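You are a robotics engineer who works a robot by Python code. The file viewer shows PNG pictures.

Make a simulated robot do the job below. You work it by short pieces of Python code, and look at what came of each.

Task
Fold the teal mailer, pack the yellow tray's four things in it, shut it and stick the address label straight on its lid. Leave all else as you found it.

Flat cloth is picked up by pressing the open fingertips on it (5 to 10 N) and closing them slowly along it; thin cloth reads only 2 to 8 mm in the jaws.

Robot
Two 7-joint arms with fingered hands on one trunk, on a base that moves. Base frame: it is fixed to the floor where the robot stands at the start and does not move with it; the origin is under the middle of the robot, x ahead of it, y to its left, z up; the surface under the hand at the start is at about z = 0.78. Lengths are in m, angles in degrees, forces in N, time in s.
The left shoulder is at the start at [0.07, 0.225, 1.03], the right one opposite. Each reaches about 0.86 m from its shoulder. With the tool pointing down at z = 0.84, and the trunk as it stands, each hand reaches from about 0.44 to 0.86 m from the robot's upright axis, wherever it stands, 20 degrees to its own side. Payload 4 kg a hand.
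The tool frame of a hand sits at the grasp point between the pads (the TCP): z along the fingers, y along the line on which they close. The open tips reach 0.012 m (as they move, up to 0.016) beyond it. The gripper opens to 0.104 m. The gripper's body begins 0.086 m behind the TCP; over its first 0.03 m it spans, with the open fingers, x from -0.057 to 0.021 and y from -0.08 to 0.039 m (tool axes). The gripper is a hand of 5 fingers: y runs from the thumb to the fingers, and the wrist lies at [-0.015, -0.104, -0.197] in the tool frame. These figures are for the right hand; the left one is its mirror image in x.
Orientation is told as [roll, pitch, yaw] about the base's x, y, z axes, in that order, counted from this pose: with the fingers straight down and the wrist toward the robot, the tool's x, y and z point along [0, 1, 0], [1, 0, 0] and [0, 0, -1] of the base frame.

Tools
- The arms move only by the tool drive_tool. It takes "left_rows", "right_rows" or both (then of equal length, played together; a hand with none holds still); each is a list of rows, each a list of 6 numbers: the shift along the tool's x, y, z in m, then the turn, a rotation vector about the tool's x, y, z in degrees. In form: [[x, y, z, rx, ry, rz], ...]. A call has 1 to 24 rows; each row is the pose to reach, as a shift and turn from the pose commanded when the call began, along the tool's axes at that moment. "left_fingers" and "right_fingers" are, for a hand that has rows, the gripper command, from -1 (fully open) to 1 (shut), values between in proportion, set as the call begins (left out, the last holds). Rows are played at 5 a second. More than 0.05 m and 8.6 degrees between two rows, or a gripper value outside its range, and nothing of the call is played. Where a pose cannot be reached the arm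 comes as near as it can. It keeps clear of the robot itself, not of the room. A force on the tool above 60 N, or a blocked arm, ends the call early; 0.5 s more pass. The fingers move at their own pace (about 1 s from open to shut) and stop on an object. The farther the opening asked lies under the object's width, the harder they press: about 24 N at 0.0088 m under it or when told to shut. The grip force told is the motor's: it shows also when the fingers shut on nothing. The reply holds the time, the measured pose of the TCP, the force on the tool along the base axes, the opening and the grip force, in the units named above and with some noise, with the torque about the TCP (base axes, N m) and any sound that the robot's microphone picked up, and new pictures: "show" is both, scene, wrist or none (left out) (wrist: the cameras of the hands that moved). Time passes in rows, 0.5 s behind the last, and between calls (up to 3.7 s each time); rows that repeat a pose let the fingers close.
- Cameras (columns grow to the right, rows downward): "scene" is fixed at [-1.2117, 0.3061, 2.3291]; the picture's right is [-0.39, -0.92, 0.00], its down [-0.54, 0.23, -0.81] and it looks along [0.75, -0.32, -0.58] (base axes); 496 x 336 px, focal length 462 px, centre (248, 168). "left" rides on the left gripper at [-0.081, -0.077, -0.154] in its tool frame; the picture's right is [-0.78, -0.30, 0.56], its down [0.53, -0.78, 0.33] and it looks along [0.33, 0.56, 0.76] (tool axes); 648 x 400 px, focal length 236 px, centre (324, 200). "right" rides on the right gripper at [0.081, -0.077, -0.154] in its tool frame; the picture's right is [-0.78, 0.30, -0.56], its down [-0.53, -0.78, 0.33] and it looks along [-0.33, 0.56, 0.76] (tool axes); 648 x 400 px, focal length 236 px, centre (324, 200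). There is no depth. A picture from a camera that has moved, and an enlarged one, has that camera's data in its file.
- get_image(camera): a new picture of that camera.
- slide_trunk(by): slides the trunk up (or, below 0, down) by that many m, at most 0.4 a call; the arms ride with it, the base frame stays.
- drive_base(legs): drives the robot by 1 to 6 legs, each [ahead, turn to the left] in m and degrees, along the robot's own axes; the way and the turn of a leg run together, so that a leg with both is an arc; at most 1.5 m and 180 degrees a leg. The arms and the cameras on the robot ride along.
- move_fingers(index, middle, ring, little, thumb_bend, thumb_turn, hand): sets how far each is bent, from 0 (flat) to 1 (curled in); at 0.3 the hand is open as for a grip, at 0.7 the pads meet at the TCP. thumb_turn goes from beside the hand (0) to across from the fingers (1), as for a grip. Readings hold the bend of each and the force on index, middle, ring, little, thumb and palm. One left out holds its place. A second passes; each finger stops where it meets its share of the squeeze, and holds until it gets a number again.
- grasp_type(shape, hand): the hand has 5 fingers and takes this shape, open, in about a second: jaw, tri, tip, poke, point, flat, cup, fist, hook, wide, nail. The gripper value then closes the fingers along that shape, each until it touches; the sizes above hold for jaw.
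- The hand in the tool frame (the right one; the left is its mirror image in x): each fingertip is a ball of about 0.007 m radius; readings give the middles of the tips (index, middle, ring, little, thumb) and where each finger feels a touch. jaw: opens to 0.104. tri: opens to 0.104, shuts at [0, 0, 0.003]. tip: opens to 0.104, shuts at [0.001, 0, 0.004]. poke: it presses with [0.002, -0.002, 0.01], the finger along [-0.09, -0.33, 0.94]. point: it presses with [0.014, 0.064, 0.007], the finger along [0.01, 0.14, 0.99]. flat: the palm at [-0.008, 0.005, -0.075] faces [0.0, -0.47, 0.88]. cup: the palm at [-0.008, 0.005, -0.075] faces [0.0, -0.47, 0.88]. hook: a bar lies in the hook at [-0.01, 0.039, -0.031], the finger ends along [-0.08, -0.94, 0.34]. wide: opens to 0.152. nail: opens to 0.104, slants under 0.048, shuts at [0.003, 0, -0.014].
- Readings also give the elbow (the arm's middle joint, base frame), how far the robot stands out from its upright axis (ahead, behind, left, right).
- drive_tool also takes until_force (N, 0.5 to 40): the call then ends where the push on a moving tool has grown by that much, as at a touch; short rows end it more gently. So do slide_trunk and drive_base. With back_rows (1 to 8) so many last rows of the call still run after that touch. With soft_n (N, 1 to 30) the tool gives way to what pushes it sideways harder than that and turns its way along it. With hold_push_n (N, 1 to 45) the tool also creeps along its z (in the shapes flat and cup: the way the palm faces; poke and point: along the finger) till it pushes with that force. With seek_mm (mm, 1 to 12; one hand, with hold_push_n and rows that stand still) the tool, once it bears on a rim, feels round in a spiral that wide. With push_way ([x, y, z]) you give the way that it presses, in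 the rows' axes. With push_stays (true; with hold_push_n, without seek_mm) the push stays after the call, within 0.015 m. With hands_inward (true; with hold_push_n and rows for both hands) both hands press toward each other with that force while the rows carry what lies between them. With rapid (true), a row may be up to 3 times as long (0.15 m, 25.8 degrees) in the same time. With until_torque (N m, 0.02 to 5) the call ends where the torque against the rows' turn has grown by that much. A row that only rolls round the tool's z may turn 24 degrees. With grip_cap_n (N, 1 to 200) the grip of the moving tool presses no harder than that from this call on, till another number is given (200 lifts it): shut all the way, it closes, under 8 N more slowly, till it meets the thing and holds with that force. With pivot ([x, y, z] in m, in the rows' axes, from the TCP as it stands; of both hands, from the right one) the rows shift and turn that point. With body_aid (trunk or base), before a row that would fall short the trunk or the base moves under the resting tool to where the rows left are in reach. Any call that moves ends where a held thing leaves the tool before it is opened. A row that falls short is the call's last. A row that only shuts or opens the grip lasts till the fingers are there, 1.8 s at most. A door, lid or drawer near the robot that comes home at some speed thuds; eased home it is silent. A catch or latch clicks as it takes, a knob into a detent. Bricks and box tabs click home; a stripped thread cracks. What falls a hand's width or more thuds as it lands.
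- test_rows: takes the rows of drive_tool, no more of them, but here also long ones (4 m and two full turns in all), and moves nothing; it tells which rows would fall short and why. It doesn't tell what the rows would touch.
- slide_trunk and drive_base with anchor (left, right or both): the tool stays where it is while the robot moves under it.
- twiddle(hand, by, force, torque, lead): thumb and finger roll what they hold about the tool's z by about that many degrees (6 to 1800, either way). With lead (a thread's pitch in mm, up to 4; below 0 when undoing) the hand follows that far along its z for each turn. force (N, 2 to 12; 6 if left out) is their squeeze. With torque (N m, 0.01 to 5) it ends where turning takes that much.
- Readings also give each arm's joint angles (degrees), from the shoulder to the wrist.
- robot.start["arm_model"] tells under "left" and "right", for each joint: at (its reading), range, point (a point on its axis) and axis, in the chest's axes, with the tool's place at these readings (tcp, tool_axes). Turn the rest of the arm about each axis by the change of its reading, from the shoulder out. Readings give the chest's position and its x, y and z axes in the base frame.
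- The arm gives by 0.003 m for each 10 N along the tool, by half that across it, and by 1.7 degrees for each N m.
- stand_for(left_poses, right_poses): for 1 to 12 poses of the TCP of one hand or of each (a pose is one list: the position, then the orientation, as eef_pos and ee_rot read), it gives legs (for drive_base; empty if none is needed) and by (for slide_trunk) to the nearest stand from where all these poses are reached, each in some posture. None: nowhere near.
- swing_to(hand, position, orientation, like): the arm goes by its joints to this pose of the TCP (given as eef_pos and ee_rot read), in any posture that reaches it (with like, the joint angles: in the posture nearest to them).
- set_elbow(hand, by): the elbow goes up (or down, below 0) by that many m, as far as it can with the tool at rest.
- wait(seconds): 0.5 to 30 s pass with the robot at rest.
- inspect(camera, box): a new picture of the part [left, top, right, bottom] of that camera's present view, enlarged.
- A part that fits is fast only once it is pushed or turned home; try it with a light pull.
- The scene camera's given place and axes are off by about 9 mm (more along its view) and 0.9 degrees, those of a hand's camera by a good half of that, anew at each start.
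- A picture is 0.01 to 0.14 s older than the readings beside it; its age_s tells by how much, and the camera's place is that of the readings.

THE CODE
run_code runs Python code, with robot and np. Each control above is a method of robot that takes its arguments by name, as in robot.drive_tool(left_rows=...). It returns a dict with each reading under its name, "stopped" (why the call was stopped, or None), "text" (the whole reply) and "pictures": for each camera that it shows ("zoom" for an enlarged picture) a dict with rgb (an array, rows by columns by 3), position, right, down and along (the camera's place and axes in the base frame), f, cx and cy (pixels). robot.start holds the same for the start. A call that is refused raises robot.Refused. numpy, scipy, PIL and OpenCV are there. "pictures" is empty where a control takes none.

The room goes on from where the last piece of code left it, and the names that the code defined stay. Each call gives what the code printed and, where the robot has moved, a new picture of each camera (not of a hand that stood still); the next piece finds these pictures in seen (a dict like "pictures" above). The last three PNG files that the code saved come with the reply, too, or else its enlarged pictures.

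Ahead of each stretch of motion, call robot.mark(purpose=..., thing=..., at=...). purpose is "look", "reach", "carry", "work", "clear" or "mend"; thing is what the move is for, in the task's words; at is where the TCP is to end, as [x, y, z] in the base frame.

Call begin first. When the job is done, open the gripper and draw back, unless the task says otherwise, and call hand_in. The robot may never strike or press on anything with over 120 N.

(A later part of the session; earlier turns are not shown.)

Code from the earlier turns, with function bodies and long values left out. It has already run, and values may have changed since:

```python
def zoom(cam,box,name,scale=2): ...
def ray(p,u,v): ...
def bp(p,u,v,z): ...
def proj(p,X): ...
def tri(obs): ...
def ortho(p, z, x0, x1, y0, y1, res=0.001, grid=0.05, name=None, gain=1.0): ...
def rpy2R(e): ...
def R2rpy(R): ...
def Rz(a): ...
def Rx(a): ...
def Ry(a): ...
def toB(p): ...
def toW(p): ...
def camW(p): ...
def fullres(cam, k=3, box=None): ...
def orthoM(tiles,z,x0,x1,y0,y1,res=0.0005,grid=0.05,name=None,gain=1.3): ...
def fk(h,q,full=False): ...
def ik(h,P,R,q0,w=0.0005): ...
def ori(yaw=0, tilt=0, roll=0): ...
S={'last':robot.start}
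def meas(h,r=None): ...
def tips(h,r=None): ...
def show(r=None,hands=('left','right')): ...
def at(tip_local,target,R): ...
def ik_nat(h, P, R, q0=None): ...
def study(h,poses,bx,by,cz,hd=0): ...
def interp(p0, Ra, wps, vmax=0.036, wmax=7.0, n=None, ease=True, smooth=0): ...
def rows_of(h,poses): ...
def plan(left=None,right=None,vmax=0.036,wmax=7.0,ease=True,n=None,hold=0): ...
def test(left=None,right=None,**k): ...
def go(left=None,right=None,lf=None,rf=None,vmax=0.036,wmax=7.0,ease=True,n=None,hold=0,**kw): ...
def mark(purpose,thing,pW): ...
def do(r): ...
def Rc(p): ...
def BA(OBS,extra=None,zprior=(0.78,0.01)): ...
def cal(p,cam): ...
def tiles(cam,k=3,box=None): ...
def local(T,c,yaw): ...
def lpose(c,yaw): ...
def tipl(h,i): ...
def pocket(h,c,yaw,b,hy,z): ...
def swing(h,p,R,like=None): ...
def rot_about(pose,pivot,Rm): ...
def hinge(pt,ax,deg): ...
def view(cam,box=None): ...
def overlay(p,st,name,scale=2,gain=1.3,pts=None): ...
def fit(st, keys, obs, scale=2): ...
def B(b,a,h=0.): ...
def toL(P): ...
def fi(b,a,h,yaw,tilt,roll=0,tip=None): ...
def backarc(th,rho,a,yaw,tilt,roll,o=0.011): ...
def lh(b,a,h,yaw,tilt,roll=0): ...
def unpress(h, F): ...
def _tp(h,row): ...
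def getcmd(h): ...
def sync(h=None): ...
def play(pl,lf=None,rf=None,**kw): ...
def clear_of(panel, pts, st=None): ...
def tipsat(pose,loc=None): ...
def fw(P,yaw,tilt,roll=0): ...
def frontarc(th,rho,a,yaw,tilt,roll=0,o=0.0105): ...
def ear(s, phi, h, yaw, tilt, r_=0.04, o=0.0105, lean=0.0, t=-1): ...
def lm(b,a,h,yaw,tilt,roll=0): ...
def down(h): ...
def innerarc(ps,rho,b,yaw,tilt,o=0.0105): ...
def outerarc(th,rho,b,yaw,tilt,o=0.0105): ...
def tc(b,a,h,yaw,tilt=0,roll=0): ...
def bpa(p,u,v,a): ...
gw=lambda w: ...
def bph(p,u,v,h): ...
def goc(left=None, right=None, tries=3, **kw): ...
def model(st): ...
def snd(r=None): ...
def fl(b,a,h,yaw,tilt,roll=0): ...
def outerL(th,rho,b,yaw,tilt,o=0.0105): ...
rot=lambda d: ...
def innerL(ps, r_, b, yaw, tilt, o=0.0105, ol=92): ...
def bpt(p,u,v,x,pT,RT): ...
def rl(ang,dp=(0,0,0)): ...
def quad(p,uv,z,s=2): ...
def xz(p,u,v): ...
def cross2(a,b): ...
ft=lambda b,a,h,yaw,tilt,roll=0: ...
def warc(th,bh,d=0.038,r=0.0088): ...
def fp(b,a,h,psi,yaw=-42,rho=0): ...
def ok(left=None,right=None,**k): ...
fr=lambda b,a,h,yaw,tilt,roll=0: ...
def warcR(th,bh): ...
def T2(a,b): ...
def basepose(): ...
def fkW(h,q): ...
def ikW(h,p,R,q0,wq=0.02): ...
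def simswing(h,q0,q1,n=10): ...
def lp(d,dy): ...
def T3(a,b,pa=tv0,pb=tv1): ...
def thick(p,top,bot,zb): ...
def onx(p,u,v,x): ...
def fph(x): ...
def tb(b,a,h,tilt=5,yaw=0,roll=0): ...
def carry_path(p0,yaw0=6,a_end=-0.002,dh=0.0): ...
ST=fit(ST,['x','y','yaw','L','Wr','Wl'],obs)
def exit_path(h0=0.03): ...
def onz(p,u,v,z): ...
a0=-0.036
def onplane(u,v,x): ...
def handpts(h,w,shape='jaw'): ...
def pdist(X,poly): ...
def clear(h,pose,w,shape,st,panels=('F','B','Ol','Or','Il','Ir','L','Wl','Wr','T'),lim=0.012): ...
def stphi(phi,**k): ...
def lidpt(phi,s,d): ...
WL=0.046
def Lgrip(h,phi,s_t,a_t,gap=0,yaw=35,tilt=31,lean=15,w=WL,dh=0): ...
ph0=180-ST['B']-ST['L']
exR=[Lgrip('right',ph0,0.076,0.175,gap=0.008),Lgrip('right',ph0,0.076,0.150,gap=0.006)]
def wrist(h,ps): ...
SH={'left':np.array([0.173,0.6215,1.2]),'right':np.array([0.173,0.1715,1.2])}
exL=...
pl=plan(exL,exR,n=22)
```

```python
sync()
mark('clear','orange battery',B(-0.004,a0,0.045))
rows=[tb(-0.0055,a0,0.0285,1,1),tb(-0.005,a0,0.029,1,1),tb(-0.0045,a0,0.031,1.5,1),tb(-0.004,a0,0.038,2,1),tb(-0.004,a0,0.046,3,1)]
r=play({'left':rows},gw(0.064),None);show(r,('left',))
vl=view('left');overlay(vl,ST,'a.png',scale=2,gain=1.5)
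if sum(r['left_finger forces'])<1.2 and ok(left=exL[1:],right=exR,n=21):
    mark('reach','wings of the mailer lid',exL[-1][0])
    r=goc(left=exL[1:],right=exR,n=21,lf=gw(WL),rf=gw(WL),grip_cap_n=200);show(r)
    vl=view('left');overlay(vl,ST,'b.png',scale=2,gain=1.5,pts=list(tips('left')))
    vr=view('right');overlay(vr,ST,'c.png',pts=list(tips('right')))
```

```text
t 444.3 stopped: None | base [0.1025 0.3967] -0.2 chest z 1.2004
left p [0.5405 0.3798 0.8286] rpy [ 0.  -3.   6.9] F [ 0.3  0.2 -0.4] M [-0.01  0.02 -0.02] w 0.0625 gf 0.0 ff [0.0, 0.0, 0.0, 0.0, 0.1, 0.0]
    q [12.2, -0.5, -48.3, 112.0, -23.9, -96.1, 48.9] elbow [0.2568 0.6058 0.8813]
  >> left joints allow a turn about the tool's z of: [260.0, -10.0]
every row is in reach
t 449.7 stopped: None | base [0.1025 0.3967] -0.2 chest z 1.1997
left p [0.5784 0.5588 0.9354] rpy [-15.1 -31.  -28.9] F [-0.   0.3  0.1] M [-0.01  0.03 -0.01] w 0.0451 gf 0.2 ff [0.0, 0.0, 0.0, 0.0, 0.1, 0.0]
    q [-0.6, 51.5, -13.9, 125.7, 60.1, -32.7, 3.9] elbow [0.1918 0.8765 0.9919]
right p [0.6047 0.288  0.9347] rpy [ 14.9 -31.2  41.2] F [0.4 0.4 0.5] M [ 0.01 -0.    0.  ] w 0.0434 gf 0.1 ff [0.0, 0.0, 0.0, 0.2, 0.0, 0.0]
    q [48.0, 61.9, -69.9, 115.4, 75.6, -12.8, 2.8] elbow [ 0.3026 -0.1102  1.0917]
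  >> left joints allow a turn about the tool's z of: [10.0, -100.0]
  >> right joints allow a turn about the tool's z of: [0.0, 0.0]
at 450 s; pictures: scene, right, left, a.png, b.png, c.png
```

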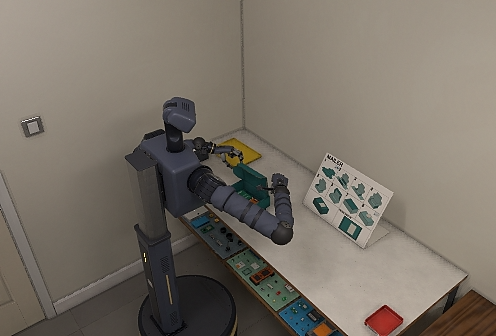

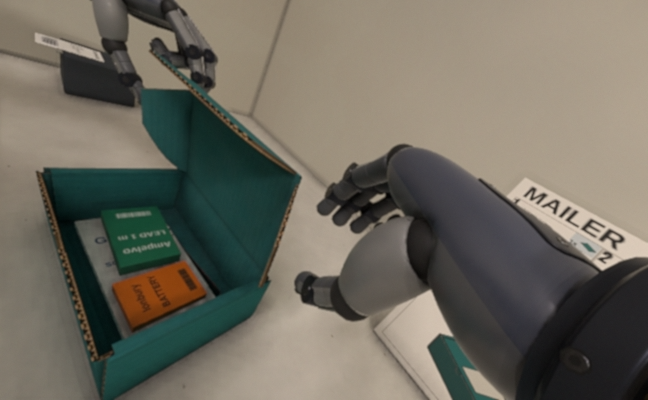

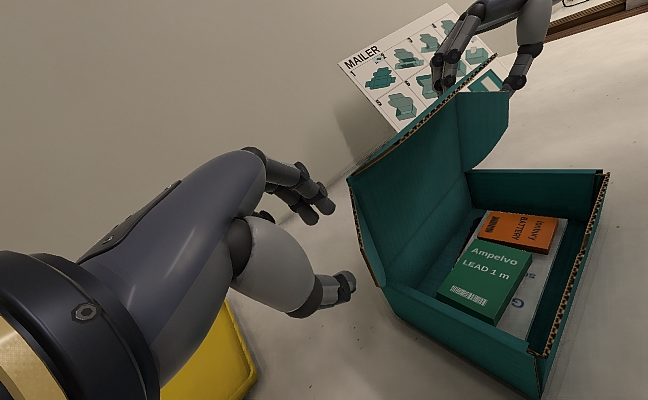

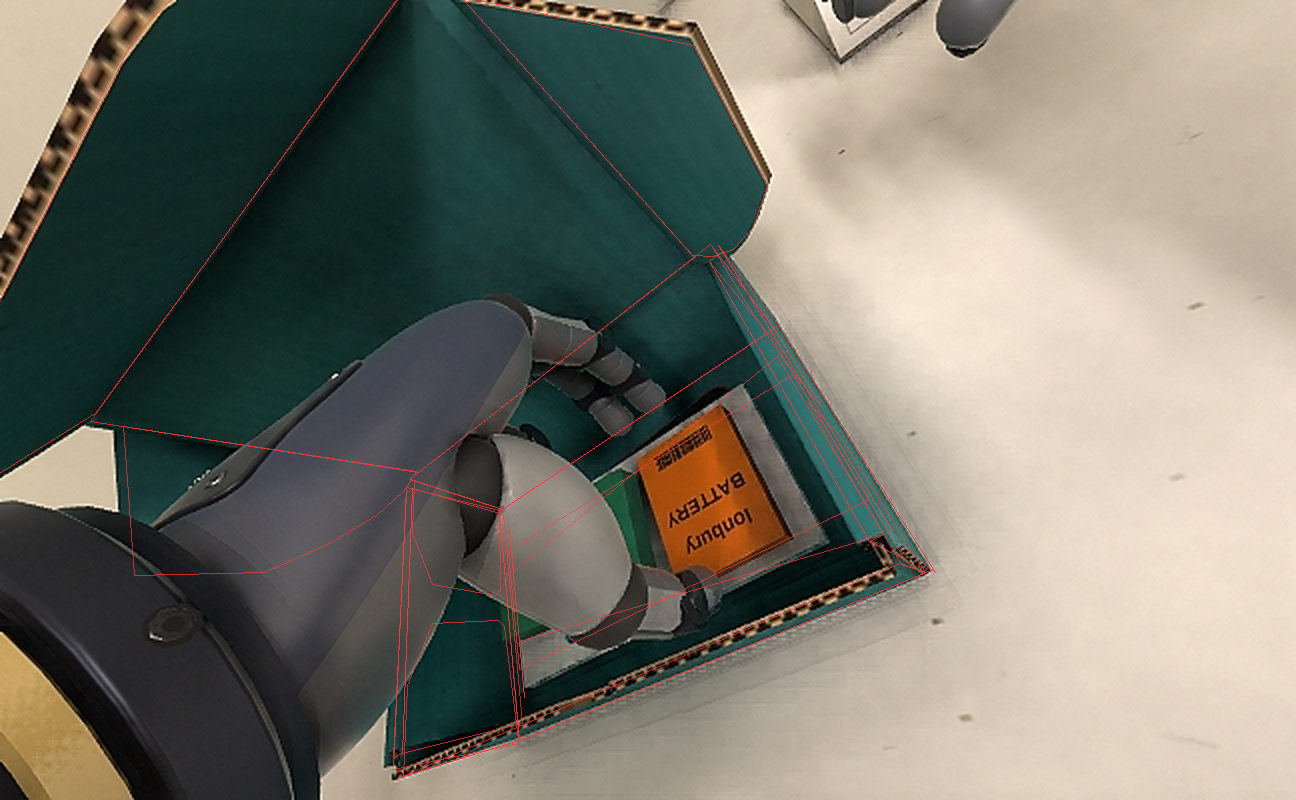

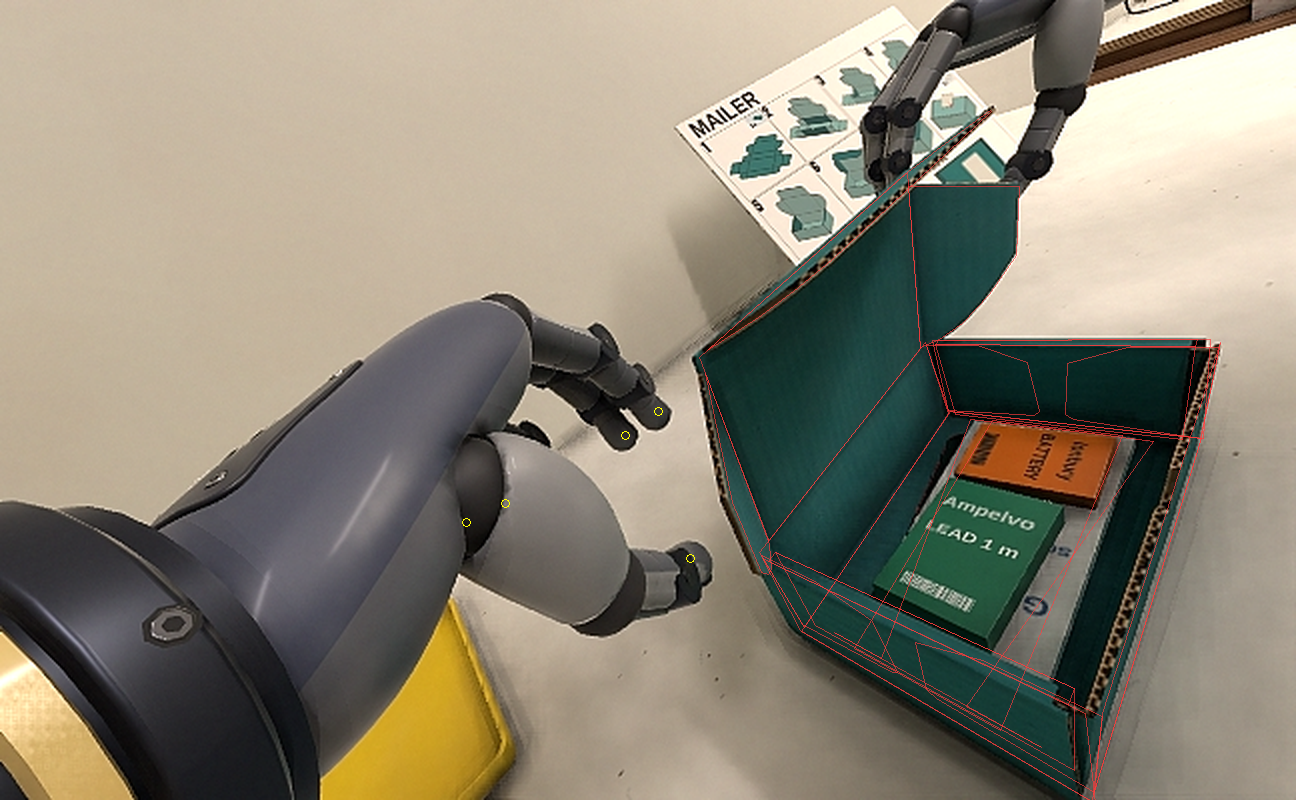

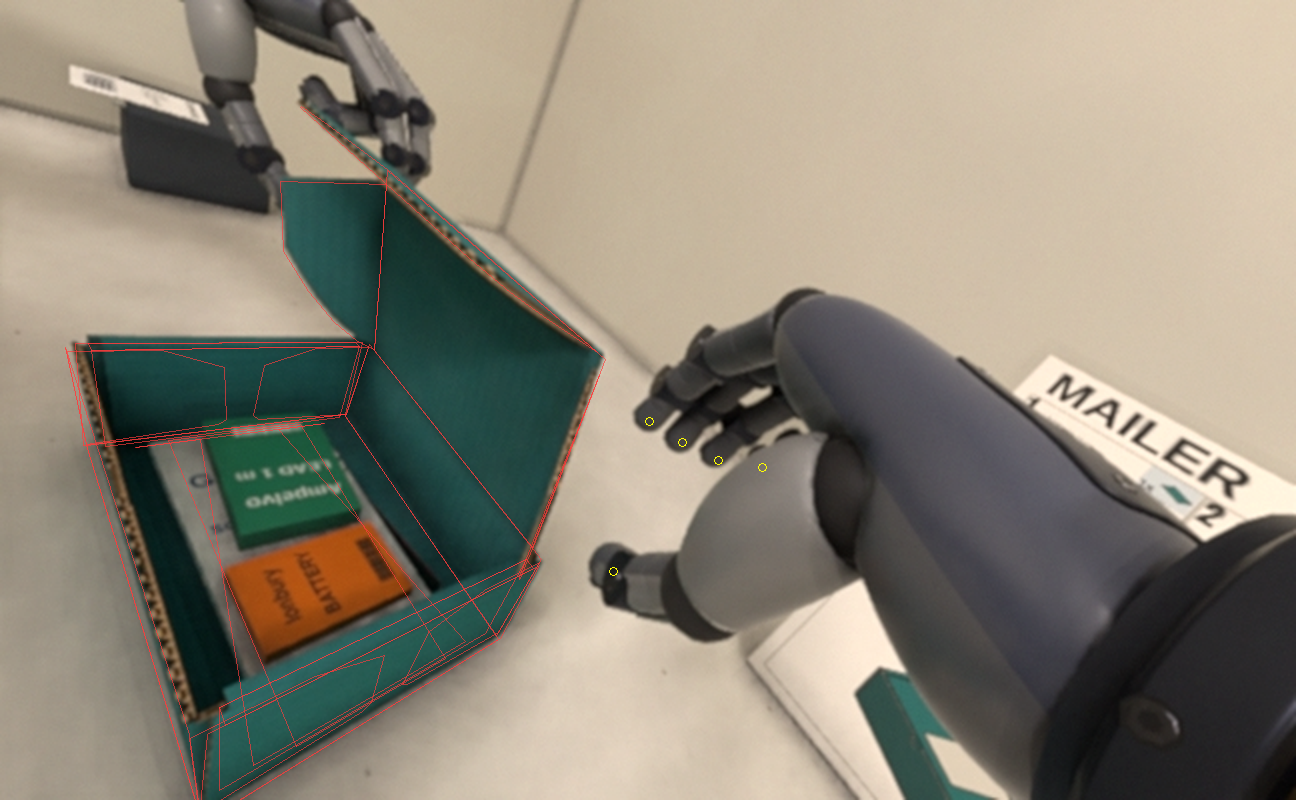

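```python
AT=0.098
sq=lambda h:[Lgrip(h,ph0,0.076,0.118,gap=0.005),Lgrip(h,ph0,0.076,AT,gap=0.002)]
arcp=[(79,.075),(75,.074),(70,.0725),(65,.071),(60,.070),(55,.0715),(50,.073),(45,.076),(38,.081),(32,.086)]
arc=lambda h,pp=arcp:[Lgrip(h,p,s,AT) for p,s in pp]
if ok(left=sq('left')+arc('left'),right=sq('right')+arc('right'),n=24):
    mark('work','wings of the mailer lid',sq('right')[-1][0])
    r=goc(left=sq('left'),right=sq('right'),n=8,hold=2);show(r)
    print([np.round(toL(x),4) for x in tips('left')[[0,4]]],[np.round(toL(x),4) for x in tips('right')[[0,4]]])
    st=stphi(ph0,Wl=90,Wr=90)
    vl=view('left');overlay(vl,st,'b.png',scale=2,gain=1.5)
    vr=view('right');overlay(vr,st,'c.png')
```

```text
every row is in reach
t 452.0 stopped: None | base [0.1025 0.3967] -0.2 chest z 1.1997
left p [0.5793 0.507  0.9357] rpy [-15. -31. -29.] F [ 0.3  1.6 -0.8] M [ 0.05 -0.02 -0.05] w 0.0474 gf 0.1 ff [0.1, 0.0, 0.0, 0.0, 2.2, 0.0]
    q [4.2, 40.9, -19.0, 127.3, 46.7, -40.7, 10.0] elbow [0.2118 0.8324 0.9458]
right p [0.5966 0.3386 0.9348] rpy [ 14.9 -31.2  41.3] F [ 0.9 -1.9  0.2] M [-0.05 -0.02  0.05] w 0.0461 gf 0.0 ff [0.0, 0.0, 0.0, 0.0, 1.9, 0.0]
    q [39.4, 52.9, -60.0, 118.0, 52.7, -22.1, 20.4] elbow [ 0.3145 -0.0848  1.0421]
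  >> left_mean force: [1.75, 1.09, -0.51]
  >> left_touch: [-, -, -, -, [-0.003, -0.0278, 0.0058]]
  >> right_mean force: [-1.48, -0.91, -0.37]
  >> right_touch: [-, -, -, -, [0.0044, -0.0293, 0.0063]]
  >> left joints allow a turn about the tool's z of: [220.0, -80.0]
  >> right joints allow a turn about the tool's z of: [100.0, 0.0]
[array([0.0627, 0.0604, 0.1668]), array([0.0257, 0.0993, 0.1335])] [array([ 0.0642, -0.0635,  0.1654]), array([ 0.0252, -0.1001,  0.1341])]
at 452 s; pictures: scene, right, left, b.png, c.png
```

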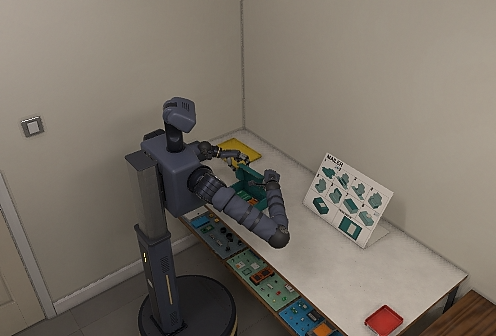

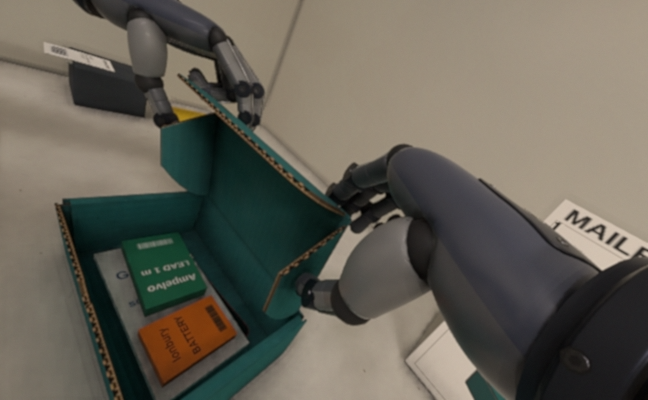

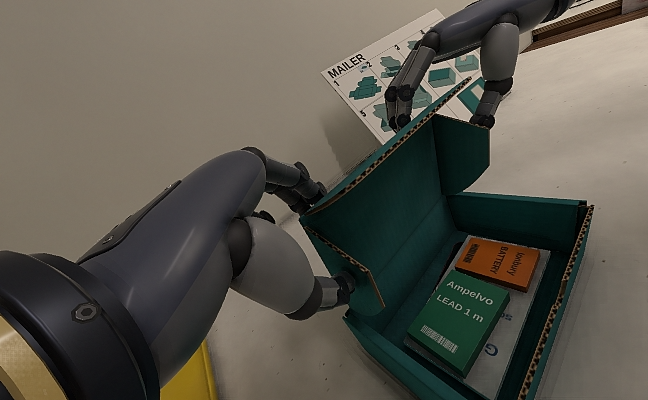

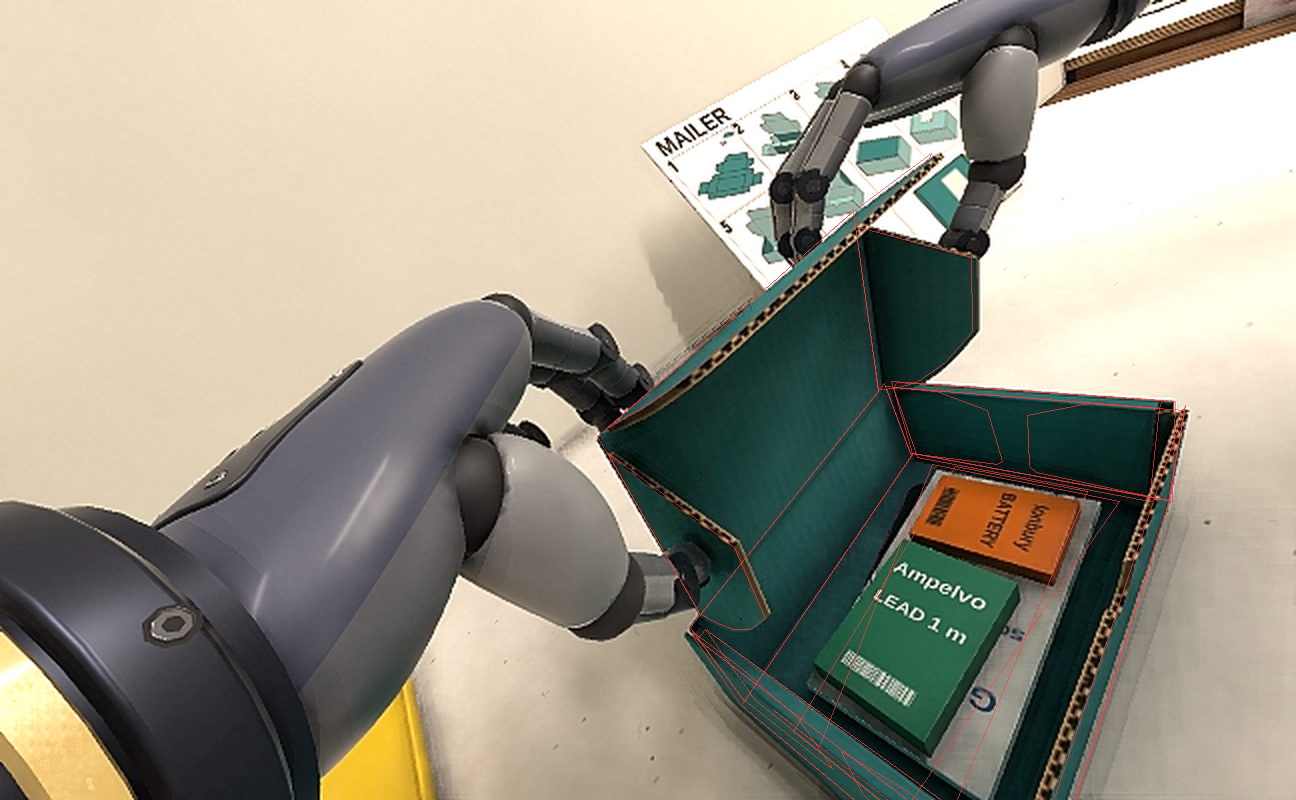

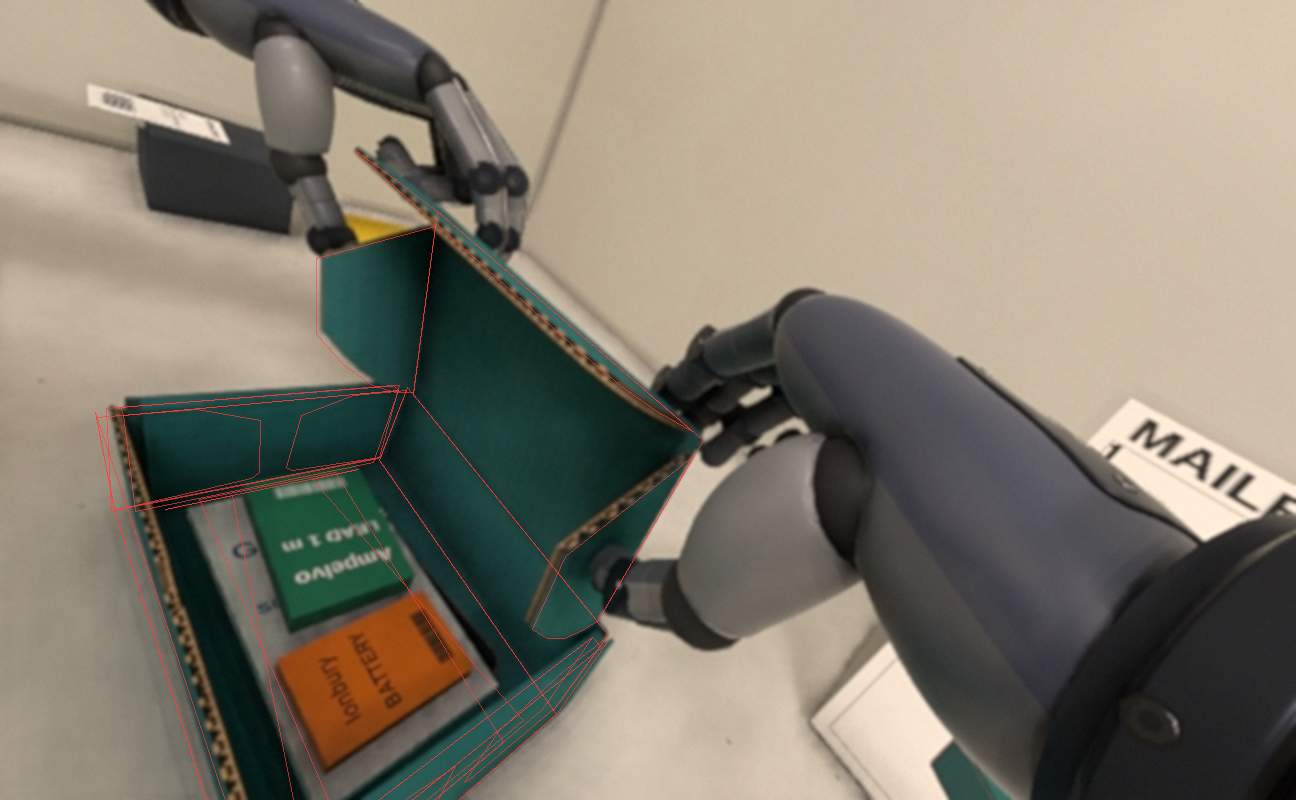

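```python
pp=arcp[:7]
mark('work','mailer lid',arc('right',pp)[-1][0])
r=goc(left=arc('left',pp),right=arc('right',pp),n=12,until_force=8);show(r)
print([np.round(toL(x),4) for x in tips('left')[[0,4]]],[np.round(toL(x),4) for x in tips('right')[[0,4]]])
st=stphi(50,Wl=90,Wr=90)
vl=view('left');overlay(vl,st,'b.png',scale=2,gain=1.2)
vr=view('right');overlay(vr,st,'c.png')
```

```text
t 455.1 stopped: None | base [0.1025 0.3967] -0.2 chest z 1.1997
left p [0.542  0.503  0.8931] rpy [-15.1 -31.2 -29. ] F [1.2 1.2 1.2] M [-0.03  0.02  0.02] w 0.0476 gf 0.0 ff [2.4, 0.0, 0.0, 0.0, 1.1, 0.0]
    q [-6.4, 40.9, -19.2, 128.9, 42.0, -33.5, 8.0] elbow [0.1637 0.8302 0.9474]
right p [0.5579 0.3353 0.8918] rpy [ 14.9 -31.3  41.2] F [ 0.9 -1.8  1. ] M [ 0.01 -0.01  0.02] w 0.0463 gf 0.1 ff [1.1, 0.0, 0.0, 0.0, 1.3, 0.0]
    q [28.2, 53.9, -57.6, 120.2, 43.3, -18.2, 22.3] elbow [ 0.2802 -0.0881  1.023 ]
  >> left_touch: [[-0.0111, 0.0255, 0.0047], -, -, -, [-0.0036, -0.0273, 0.0058]]
  >> right_touch: [[0.0094, 0.0254, 0.0051], -, -, -, [0.0037, -0.028, 0.0054]]
  >> left joints allow a turn about the tool's z of: [20.0, -60.0]
  >> right joints allow a turn about the tool's z of: [110.0, -10.0]
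[array([0.0251, 0.0603, 0.1243]), array([-0.0116,  0.0986,  0.0913])] [array([ 0.0254, -0.0629,  0.1225]), array([-0.0136, -0.0982,  0.0909])]
at 455 s; pictures: scene, right, left, b.png, c.png
```

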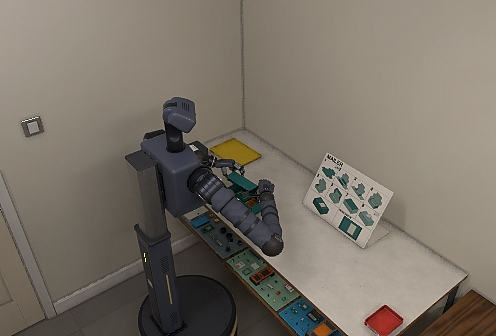

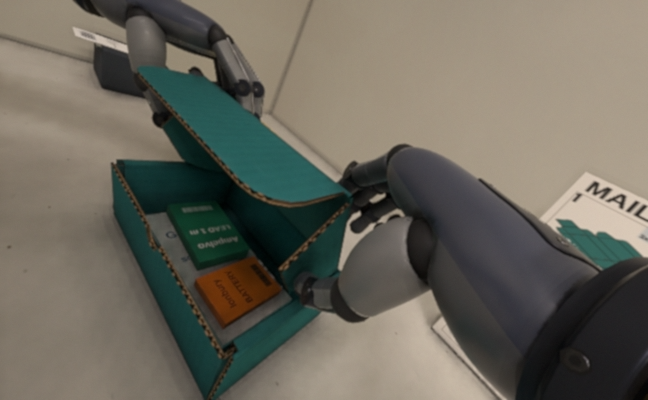

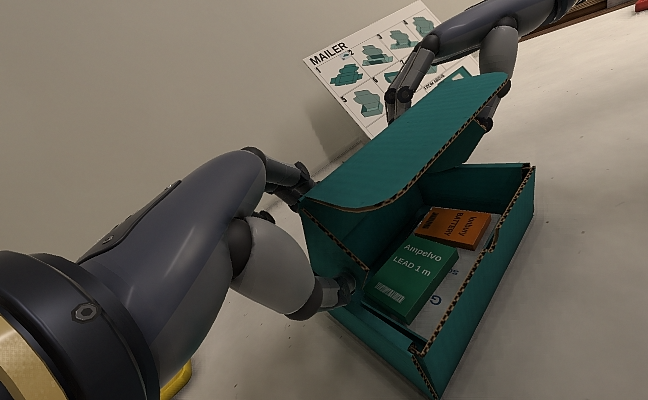

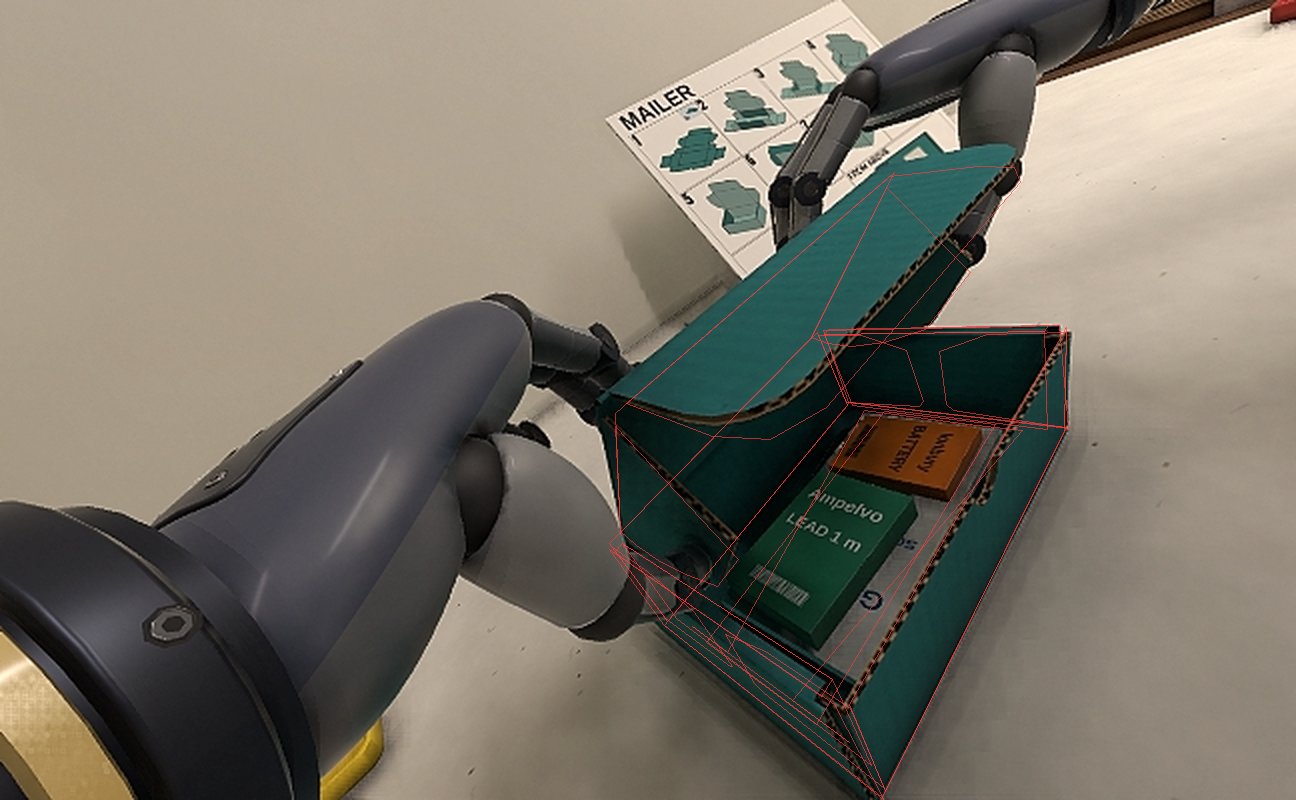

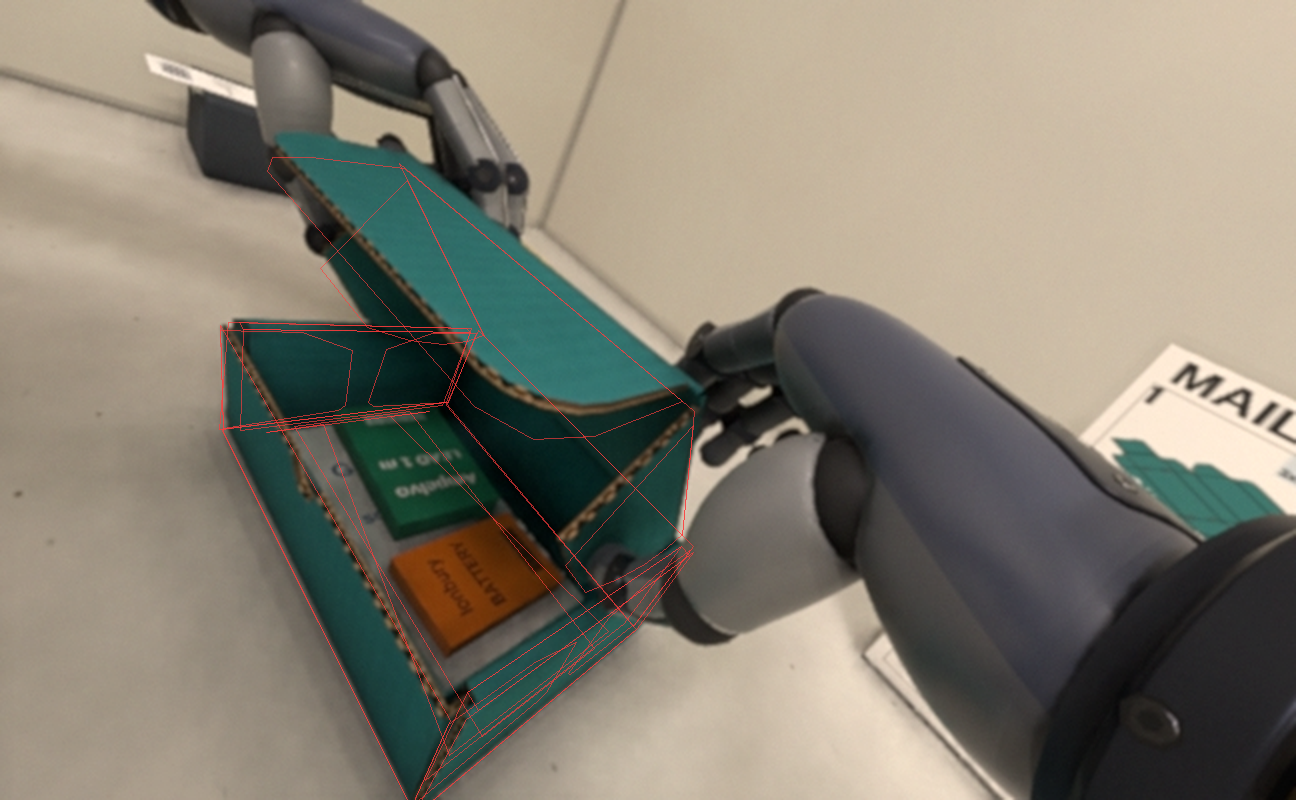

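```python
pp2=[(45,.077,.0995),(38,.083,.1008),(32,.089,.101),(27.5,.0965,.101)]
arc2=lambda h:[Lgrip(h,p,s,a) for p,s,a in pp2]
for h in ('left','right'):
    ps=arc2(h)[-1];print(toL(ps[0]+ps[1]@np.array([0,-0.0315,0.003])))
if ok(left=arc2('left'),right=arc2('right'),n=9):
    mark('work','mailer lid',arc2('right')[-1][0])
    r=goc(left=arc2('left'),right=arc2('right'),n=9,hold=3,until_force=5);show(r)
    print([np.round(toL(x),4) for x in tips('left')[[0,4]]],[np.round(toL(x),4) for x in tips('right')[[0,4]]])
    st=stphi(31,Wl=90,Wr=90)
    vl=view('left');overlay(vl,st,'b.png',scale=2,gain=1.2)
    vr=view('right');overlay(vr,st,'c.png')
```

```text
[-0.0365  0.101   0.0727]
[-0.0366 -0.101   0.0725]
every row is in reach
t 458.1 stopped: None | base [0.1025 0.3967] -0.2 chest z 1.1997
left p [0.5191 0.5052 0.8747] rpy [-15.1 -31.2 -29. ] F [0.8 1.1 1.4] M [-0.06 -0.06 -0.02] w 0.0462 gf 0.1 ff [2.1, 0.0, 0.1, 0.0, 1.2, 0.0]
    q [-12.4, 41.5, -18.9, 129.7, 40.1, -29.3, 6.6] elbow [0.1375 0.8343 0.9481]
right p [0.5368 0.3305 0.8742] rpy [ 14.9 -31.3  41.2] F [ 1.  -0.3  2.6] M [-0.    0.03  0.01] w 0.0455 gf 0.0 ff [2.3, 0.1, 0.1, 0.0, 2.1, 0.1]
    q [22.0, 55.1, -55.8, 121.6, 39.1, -16.0, 22.7] elbow [ 0.2555 -0.0886  1.0153]
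  >> left_mean force: [0.94, -1.11, 2.15]
  >> left_touch: [[-0.0098, 0.0246, 0.0073], -, -, -, [-0.0044, -0.0272, 0.0059]]
  >> right_mean force: [0.41, -1.37, 2.19]
  >> right_touch: [[0.0065, 0.0264, 0.0071], -, -, -, [-0.0009, -0.0307, 0.0094]]
  >> left joints allow a turn about the tool's z of: [20.0, -50.0]
  >> right joints allow a turn about the tool's z of: [110.0, -10.0]
[array([0.0021, 0.0659, 0.1058]), array([-0.0342,  0.1029,  0.0745])] [array([ 0.0038, -0.0654,  0.1049]), array([-0.0351, -0.1007,  0.0733])]
at 458 s; pictures: scene, right, left, b.png, c.png
```

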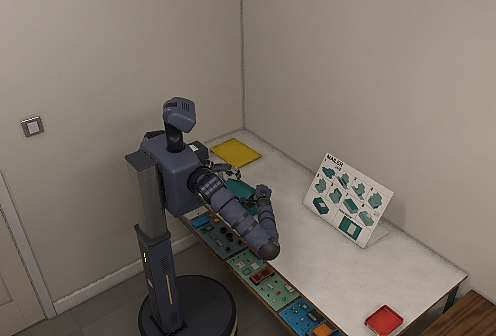

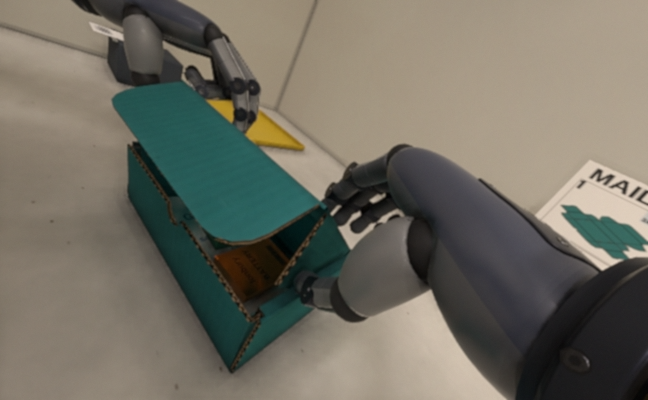

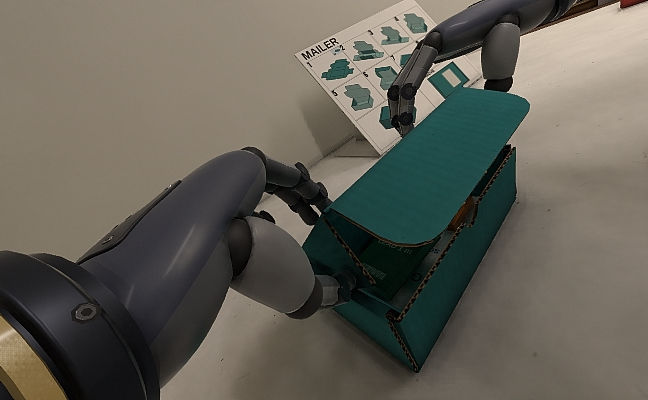

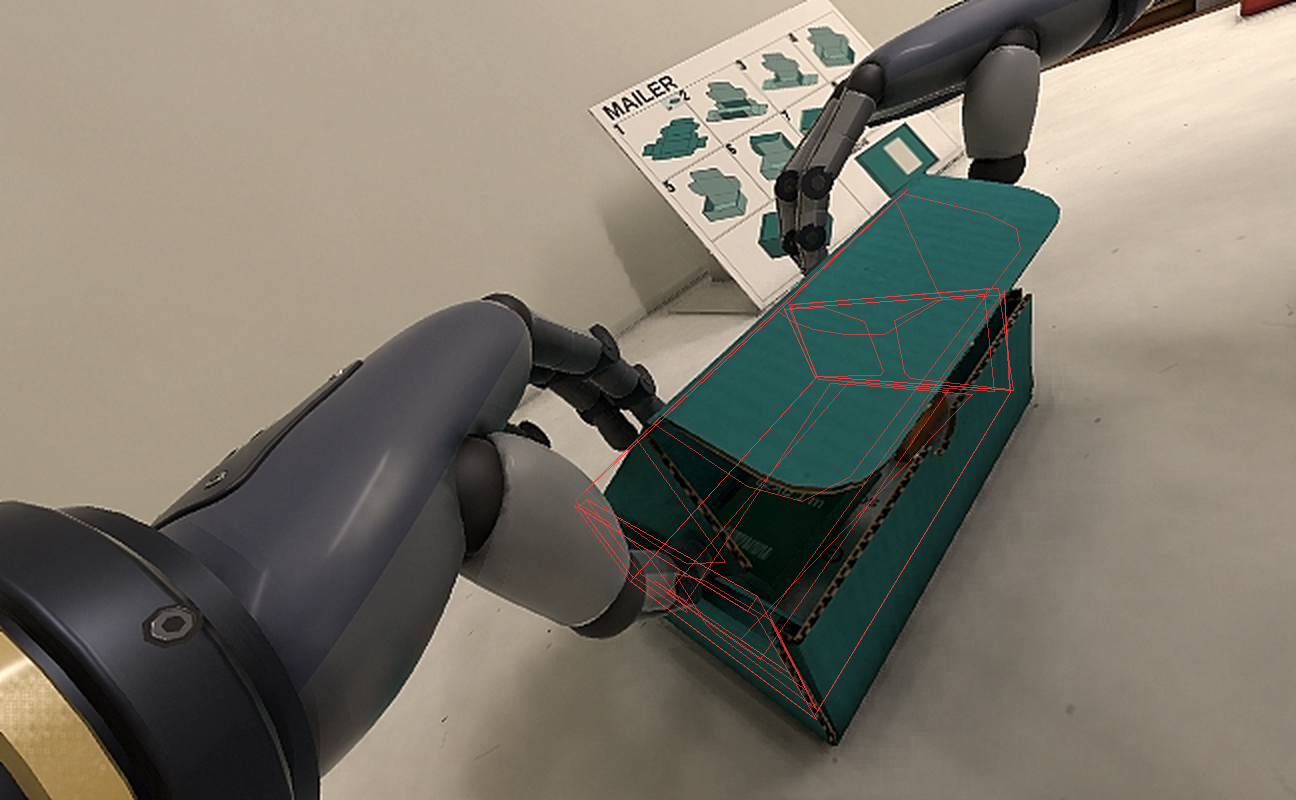

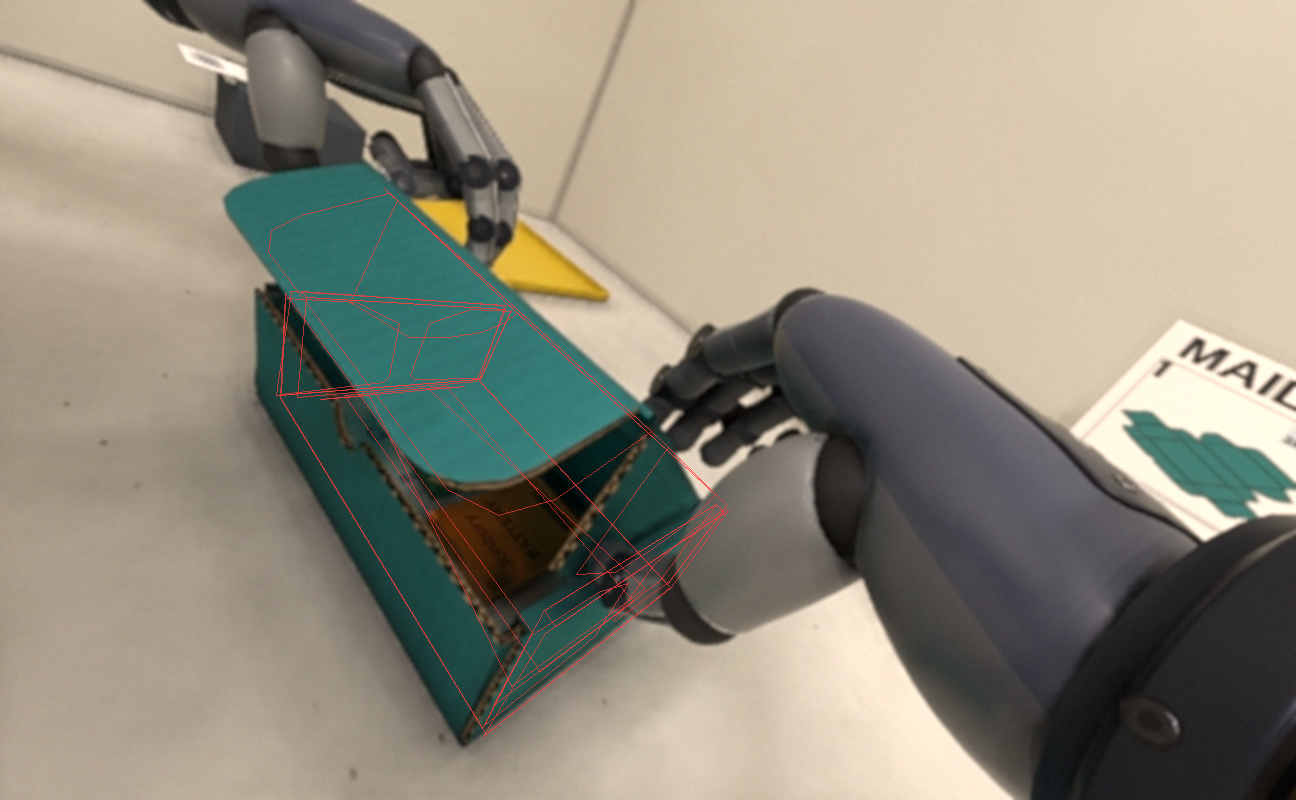

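```python
st=stphi(33,Wl=90,Wr=90)
obs=[(vl,'F',0,1031,398),(vl,'F',1,1030,295),(vl,'F',2,797,642),(vl,'F',3,836,741),(vl,'L',2,652,418),(vl,'L',1,924,174),(vl,'Wl',2,748,566),
     (vr,'F',3,257,393),(vr,'F',2,257,289),(vr,'F',1,503,643),(vr,'F',0,463,744),(vr,'L',1,652,412),(vr,'L',2,364,164),(vr,'Wr',2,554,568)]
s2=fit(st,['x','y','yaw','L','F','Wl','Wr'],obs)
print(180-s2['B']-s2['L'])
overlay(vl,s2,'b.png',scale=2,gain=1.2);overlay(vr,s2,'c.png')
```

```text
{'x': 0.5302, 'y': 0.4198, 'tilt': 0, 'B': 85.7, 'L': 59.8, 'yaw': 6.5, 'roll': 0, 'Or': 90, 'Br': 90, 'Wr': 91.2, 'F': 86.7, 'Fr': 90, 'Sr': 88, 'Ir': 92, 'Fl': 90, 'Bl': 90, 'Ol': 90, 'Sl': 88, 'Il': 92, 'Wl': 92.6, 'T': 59.7} res [ 1.1 -1.2 -2.5 -4.4 -0.8 -2.1  8.  -2.4 -8.3  8.9 -7.2  0.4 -4.8 -3.4 -5.7  5.2 -3.1  0.1 -1.1  0.3 -9.6 -1.   2.2 12.   2.6  4.4  2.2 -1.7]
34.5
at 458 s; pictures: b.png, c.png
```

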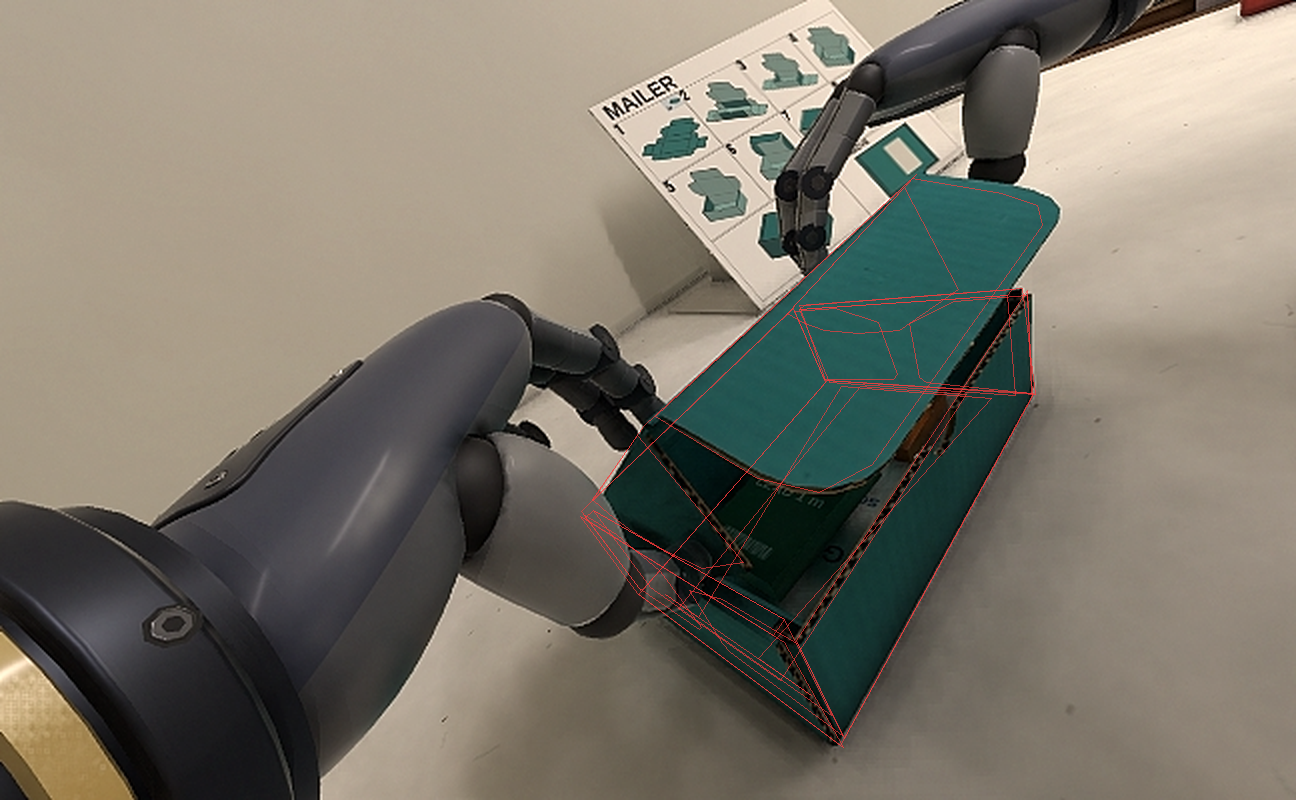

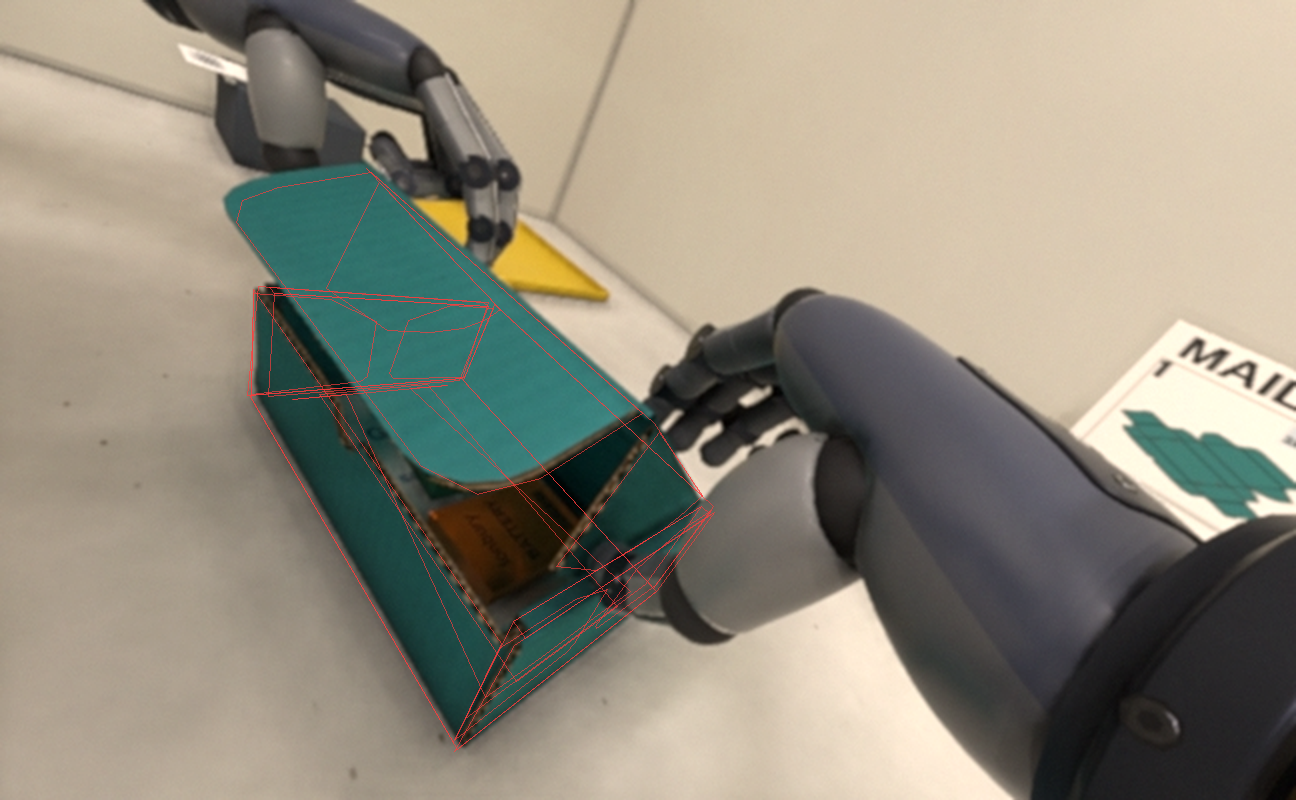

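```python
obs2=obs+[(vl,'T',4,862,479),(vr,'T',3,452,483)][:0]
s3=fit(s2,['x','y','yaw','L','F','B','Wl','Wr'],obs2)
print(180-s3['B']-s3['L'])
zl=view('left',[280,130,560,390]);overlay(zl,s3,'b.png',scale=2,gain=1.4)
zr=view('right',[100,70,400,390]);overlay(zr,s3,'c.png')
P,T=model(s3);ST_old=dict(ST);ST.update(s3)
print({k:np.round([toL(x) for x in P[k]],4).tolist() for k in ('F','L','T','Wl')})
print([np.round(toL(x),4) for x in tips('left')[[0,4]]],[np.round(toL(x),4) for x in tips('right')[[0,4]]])
```

```text
{'x': 0.532, 'y': 0.42, 'tilt': 0, 'B': 91.0, 'L': 53.2, 'yaw': 6.5, 'roll': 0, 'Or': 90, 'Br': 90, 'Wr': 89.8, 'F': 85.2, 'Fr': 90, 'Sr': 88, 'Ir': 92, 'Fl': 90, 'Bl': 90, 'Ol': 90, 'Sl': 88, 'Il': 92, 'Wl': 91.2, 'T': 59.7} res [-3.  -1.5 -2.5 -4.1 -0.8 -1.9  3.4 -5.8 -6.6  3.9 -2.2 -6.3 -0.9 -0.7 -1.4  4.9 -3.   0.3 -1.2  0.5 -5.  -4.5  0.6  7.1 -2.6 -2.5 -1.5  1.2]
35.8
{'F': [[-0.062, -0.1005, -0.0011], [-0.0673, -0.1005, 0.0622], [-0.0673, 0.1005, 0.0622], [-0.062, 0.1005, -0.0011]], 'L': [[0.0609, -0.0925, 0.0624], [-0.0368, -0.0925, 0.1329], [-0.0368, 0.0925, 0.1329], [0.0609, 0.0925, 0.0624]], 'T': [[-0.0368, -0.0875, 0.1329], [-0.0698, -0.0875, 0.1183], [-0.0826, -0.082, 0.1126], [-0.088, -0.067, 0.1102], [-0.088, 0.067, 0.1102], [-0.0826, 0.082, 0.1126], [-0.0698, 0.0875, 0.1183], [-0.0368, 0.0875, 0.1329]], 'Wl': [[0.0597, 0.0925, 0.0633], [-0.0304, 0.0925, 0.1282], [-0.0465, 0.0914, 0.0733], [-0.0133, 0.0914, 0.0493], [0.0125, 0.0917, 0.0474], [0.035, 0.092, 0.0496], [0.0505, 0.0923, 0.0557]]}
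[array([0.0121, 0.0631, 0.1058]), array([-0.0238,  0.1005,  0.0745])] [array([ 0.0127, -0.0682,  0.1049]), array([-0.0265, -0.1032,  0.0733])]
at 458 s; pictures: b.png, c.png
```

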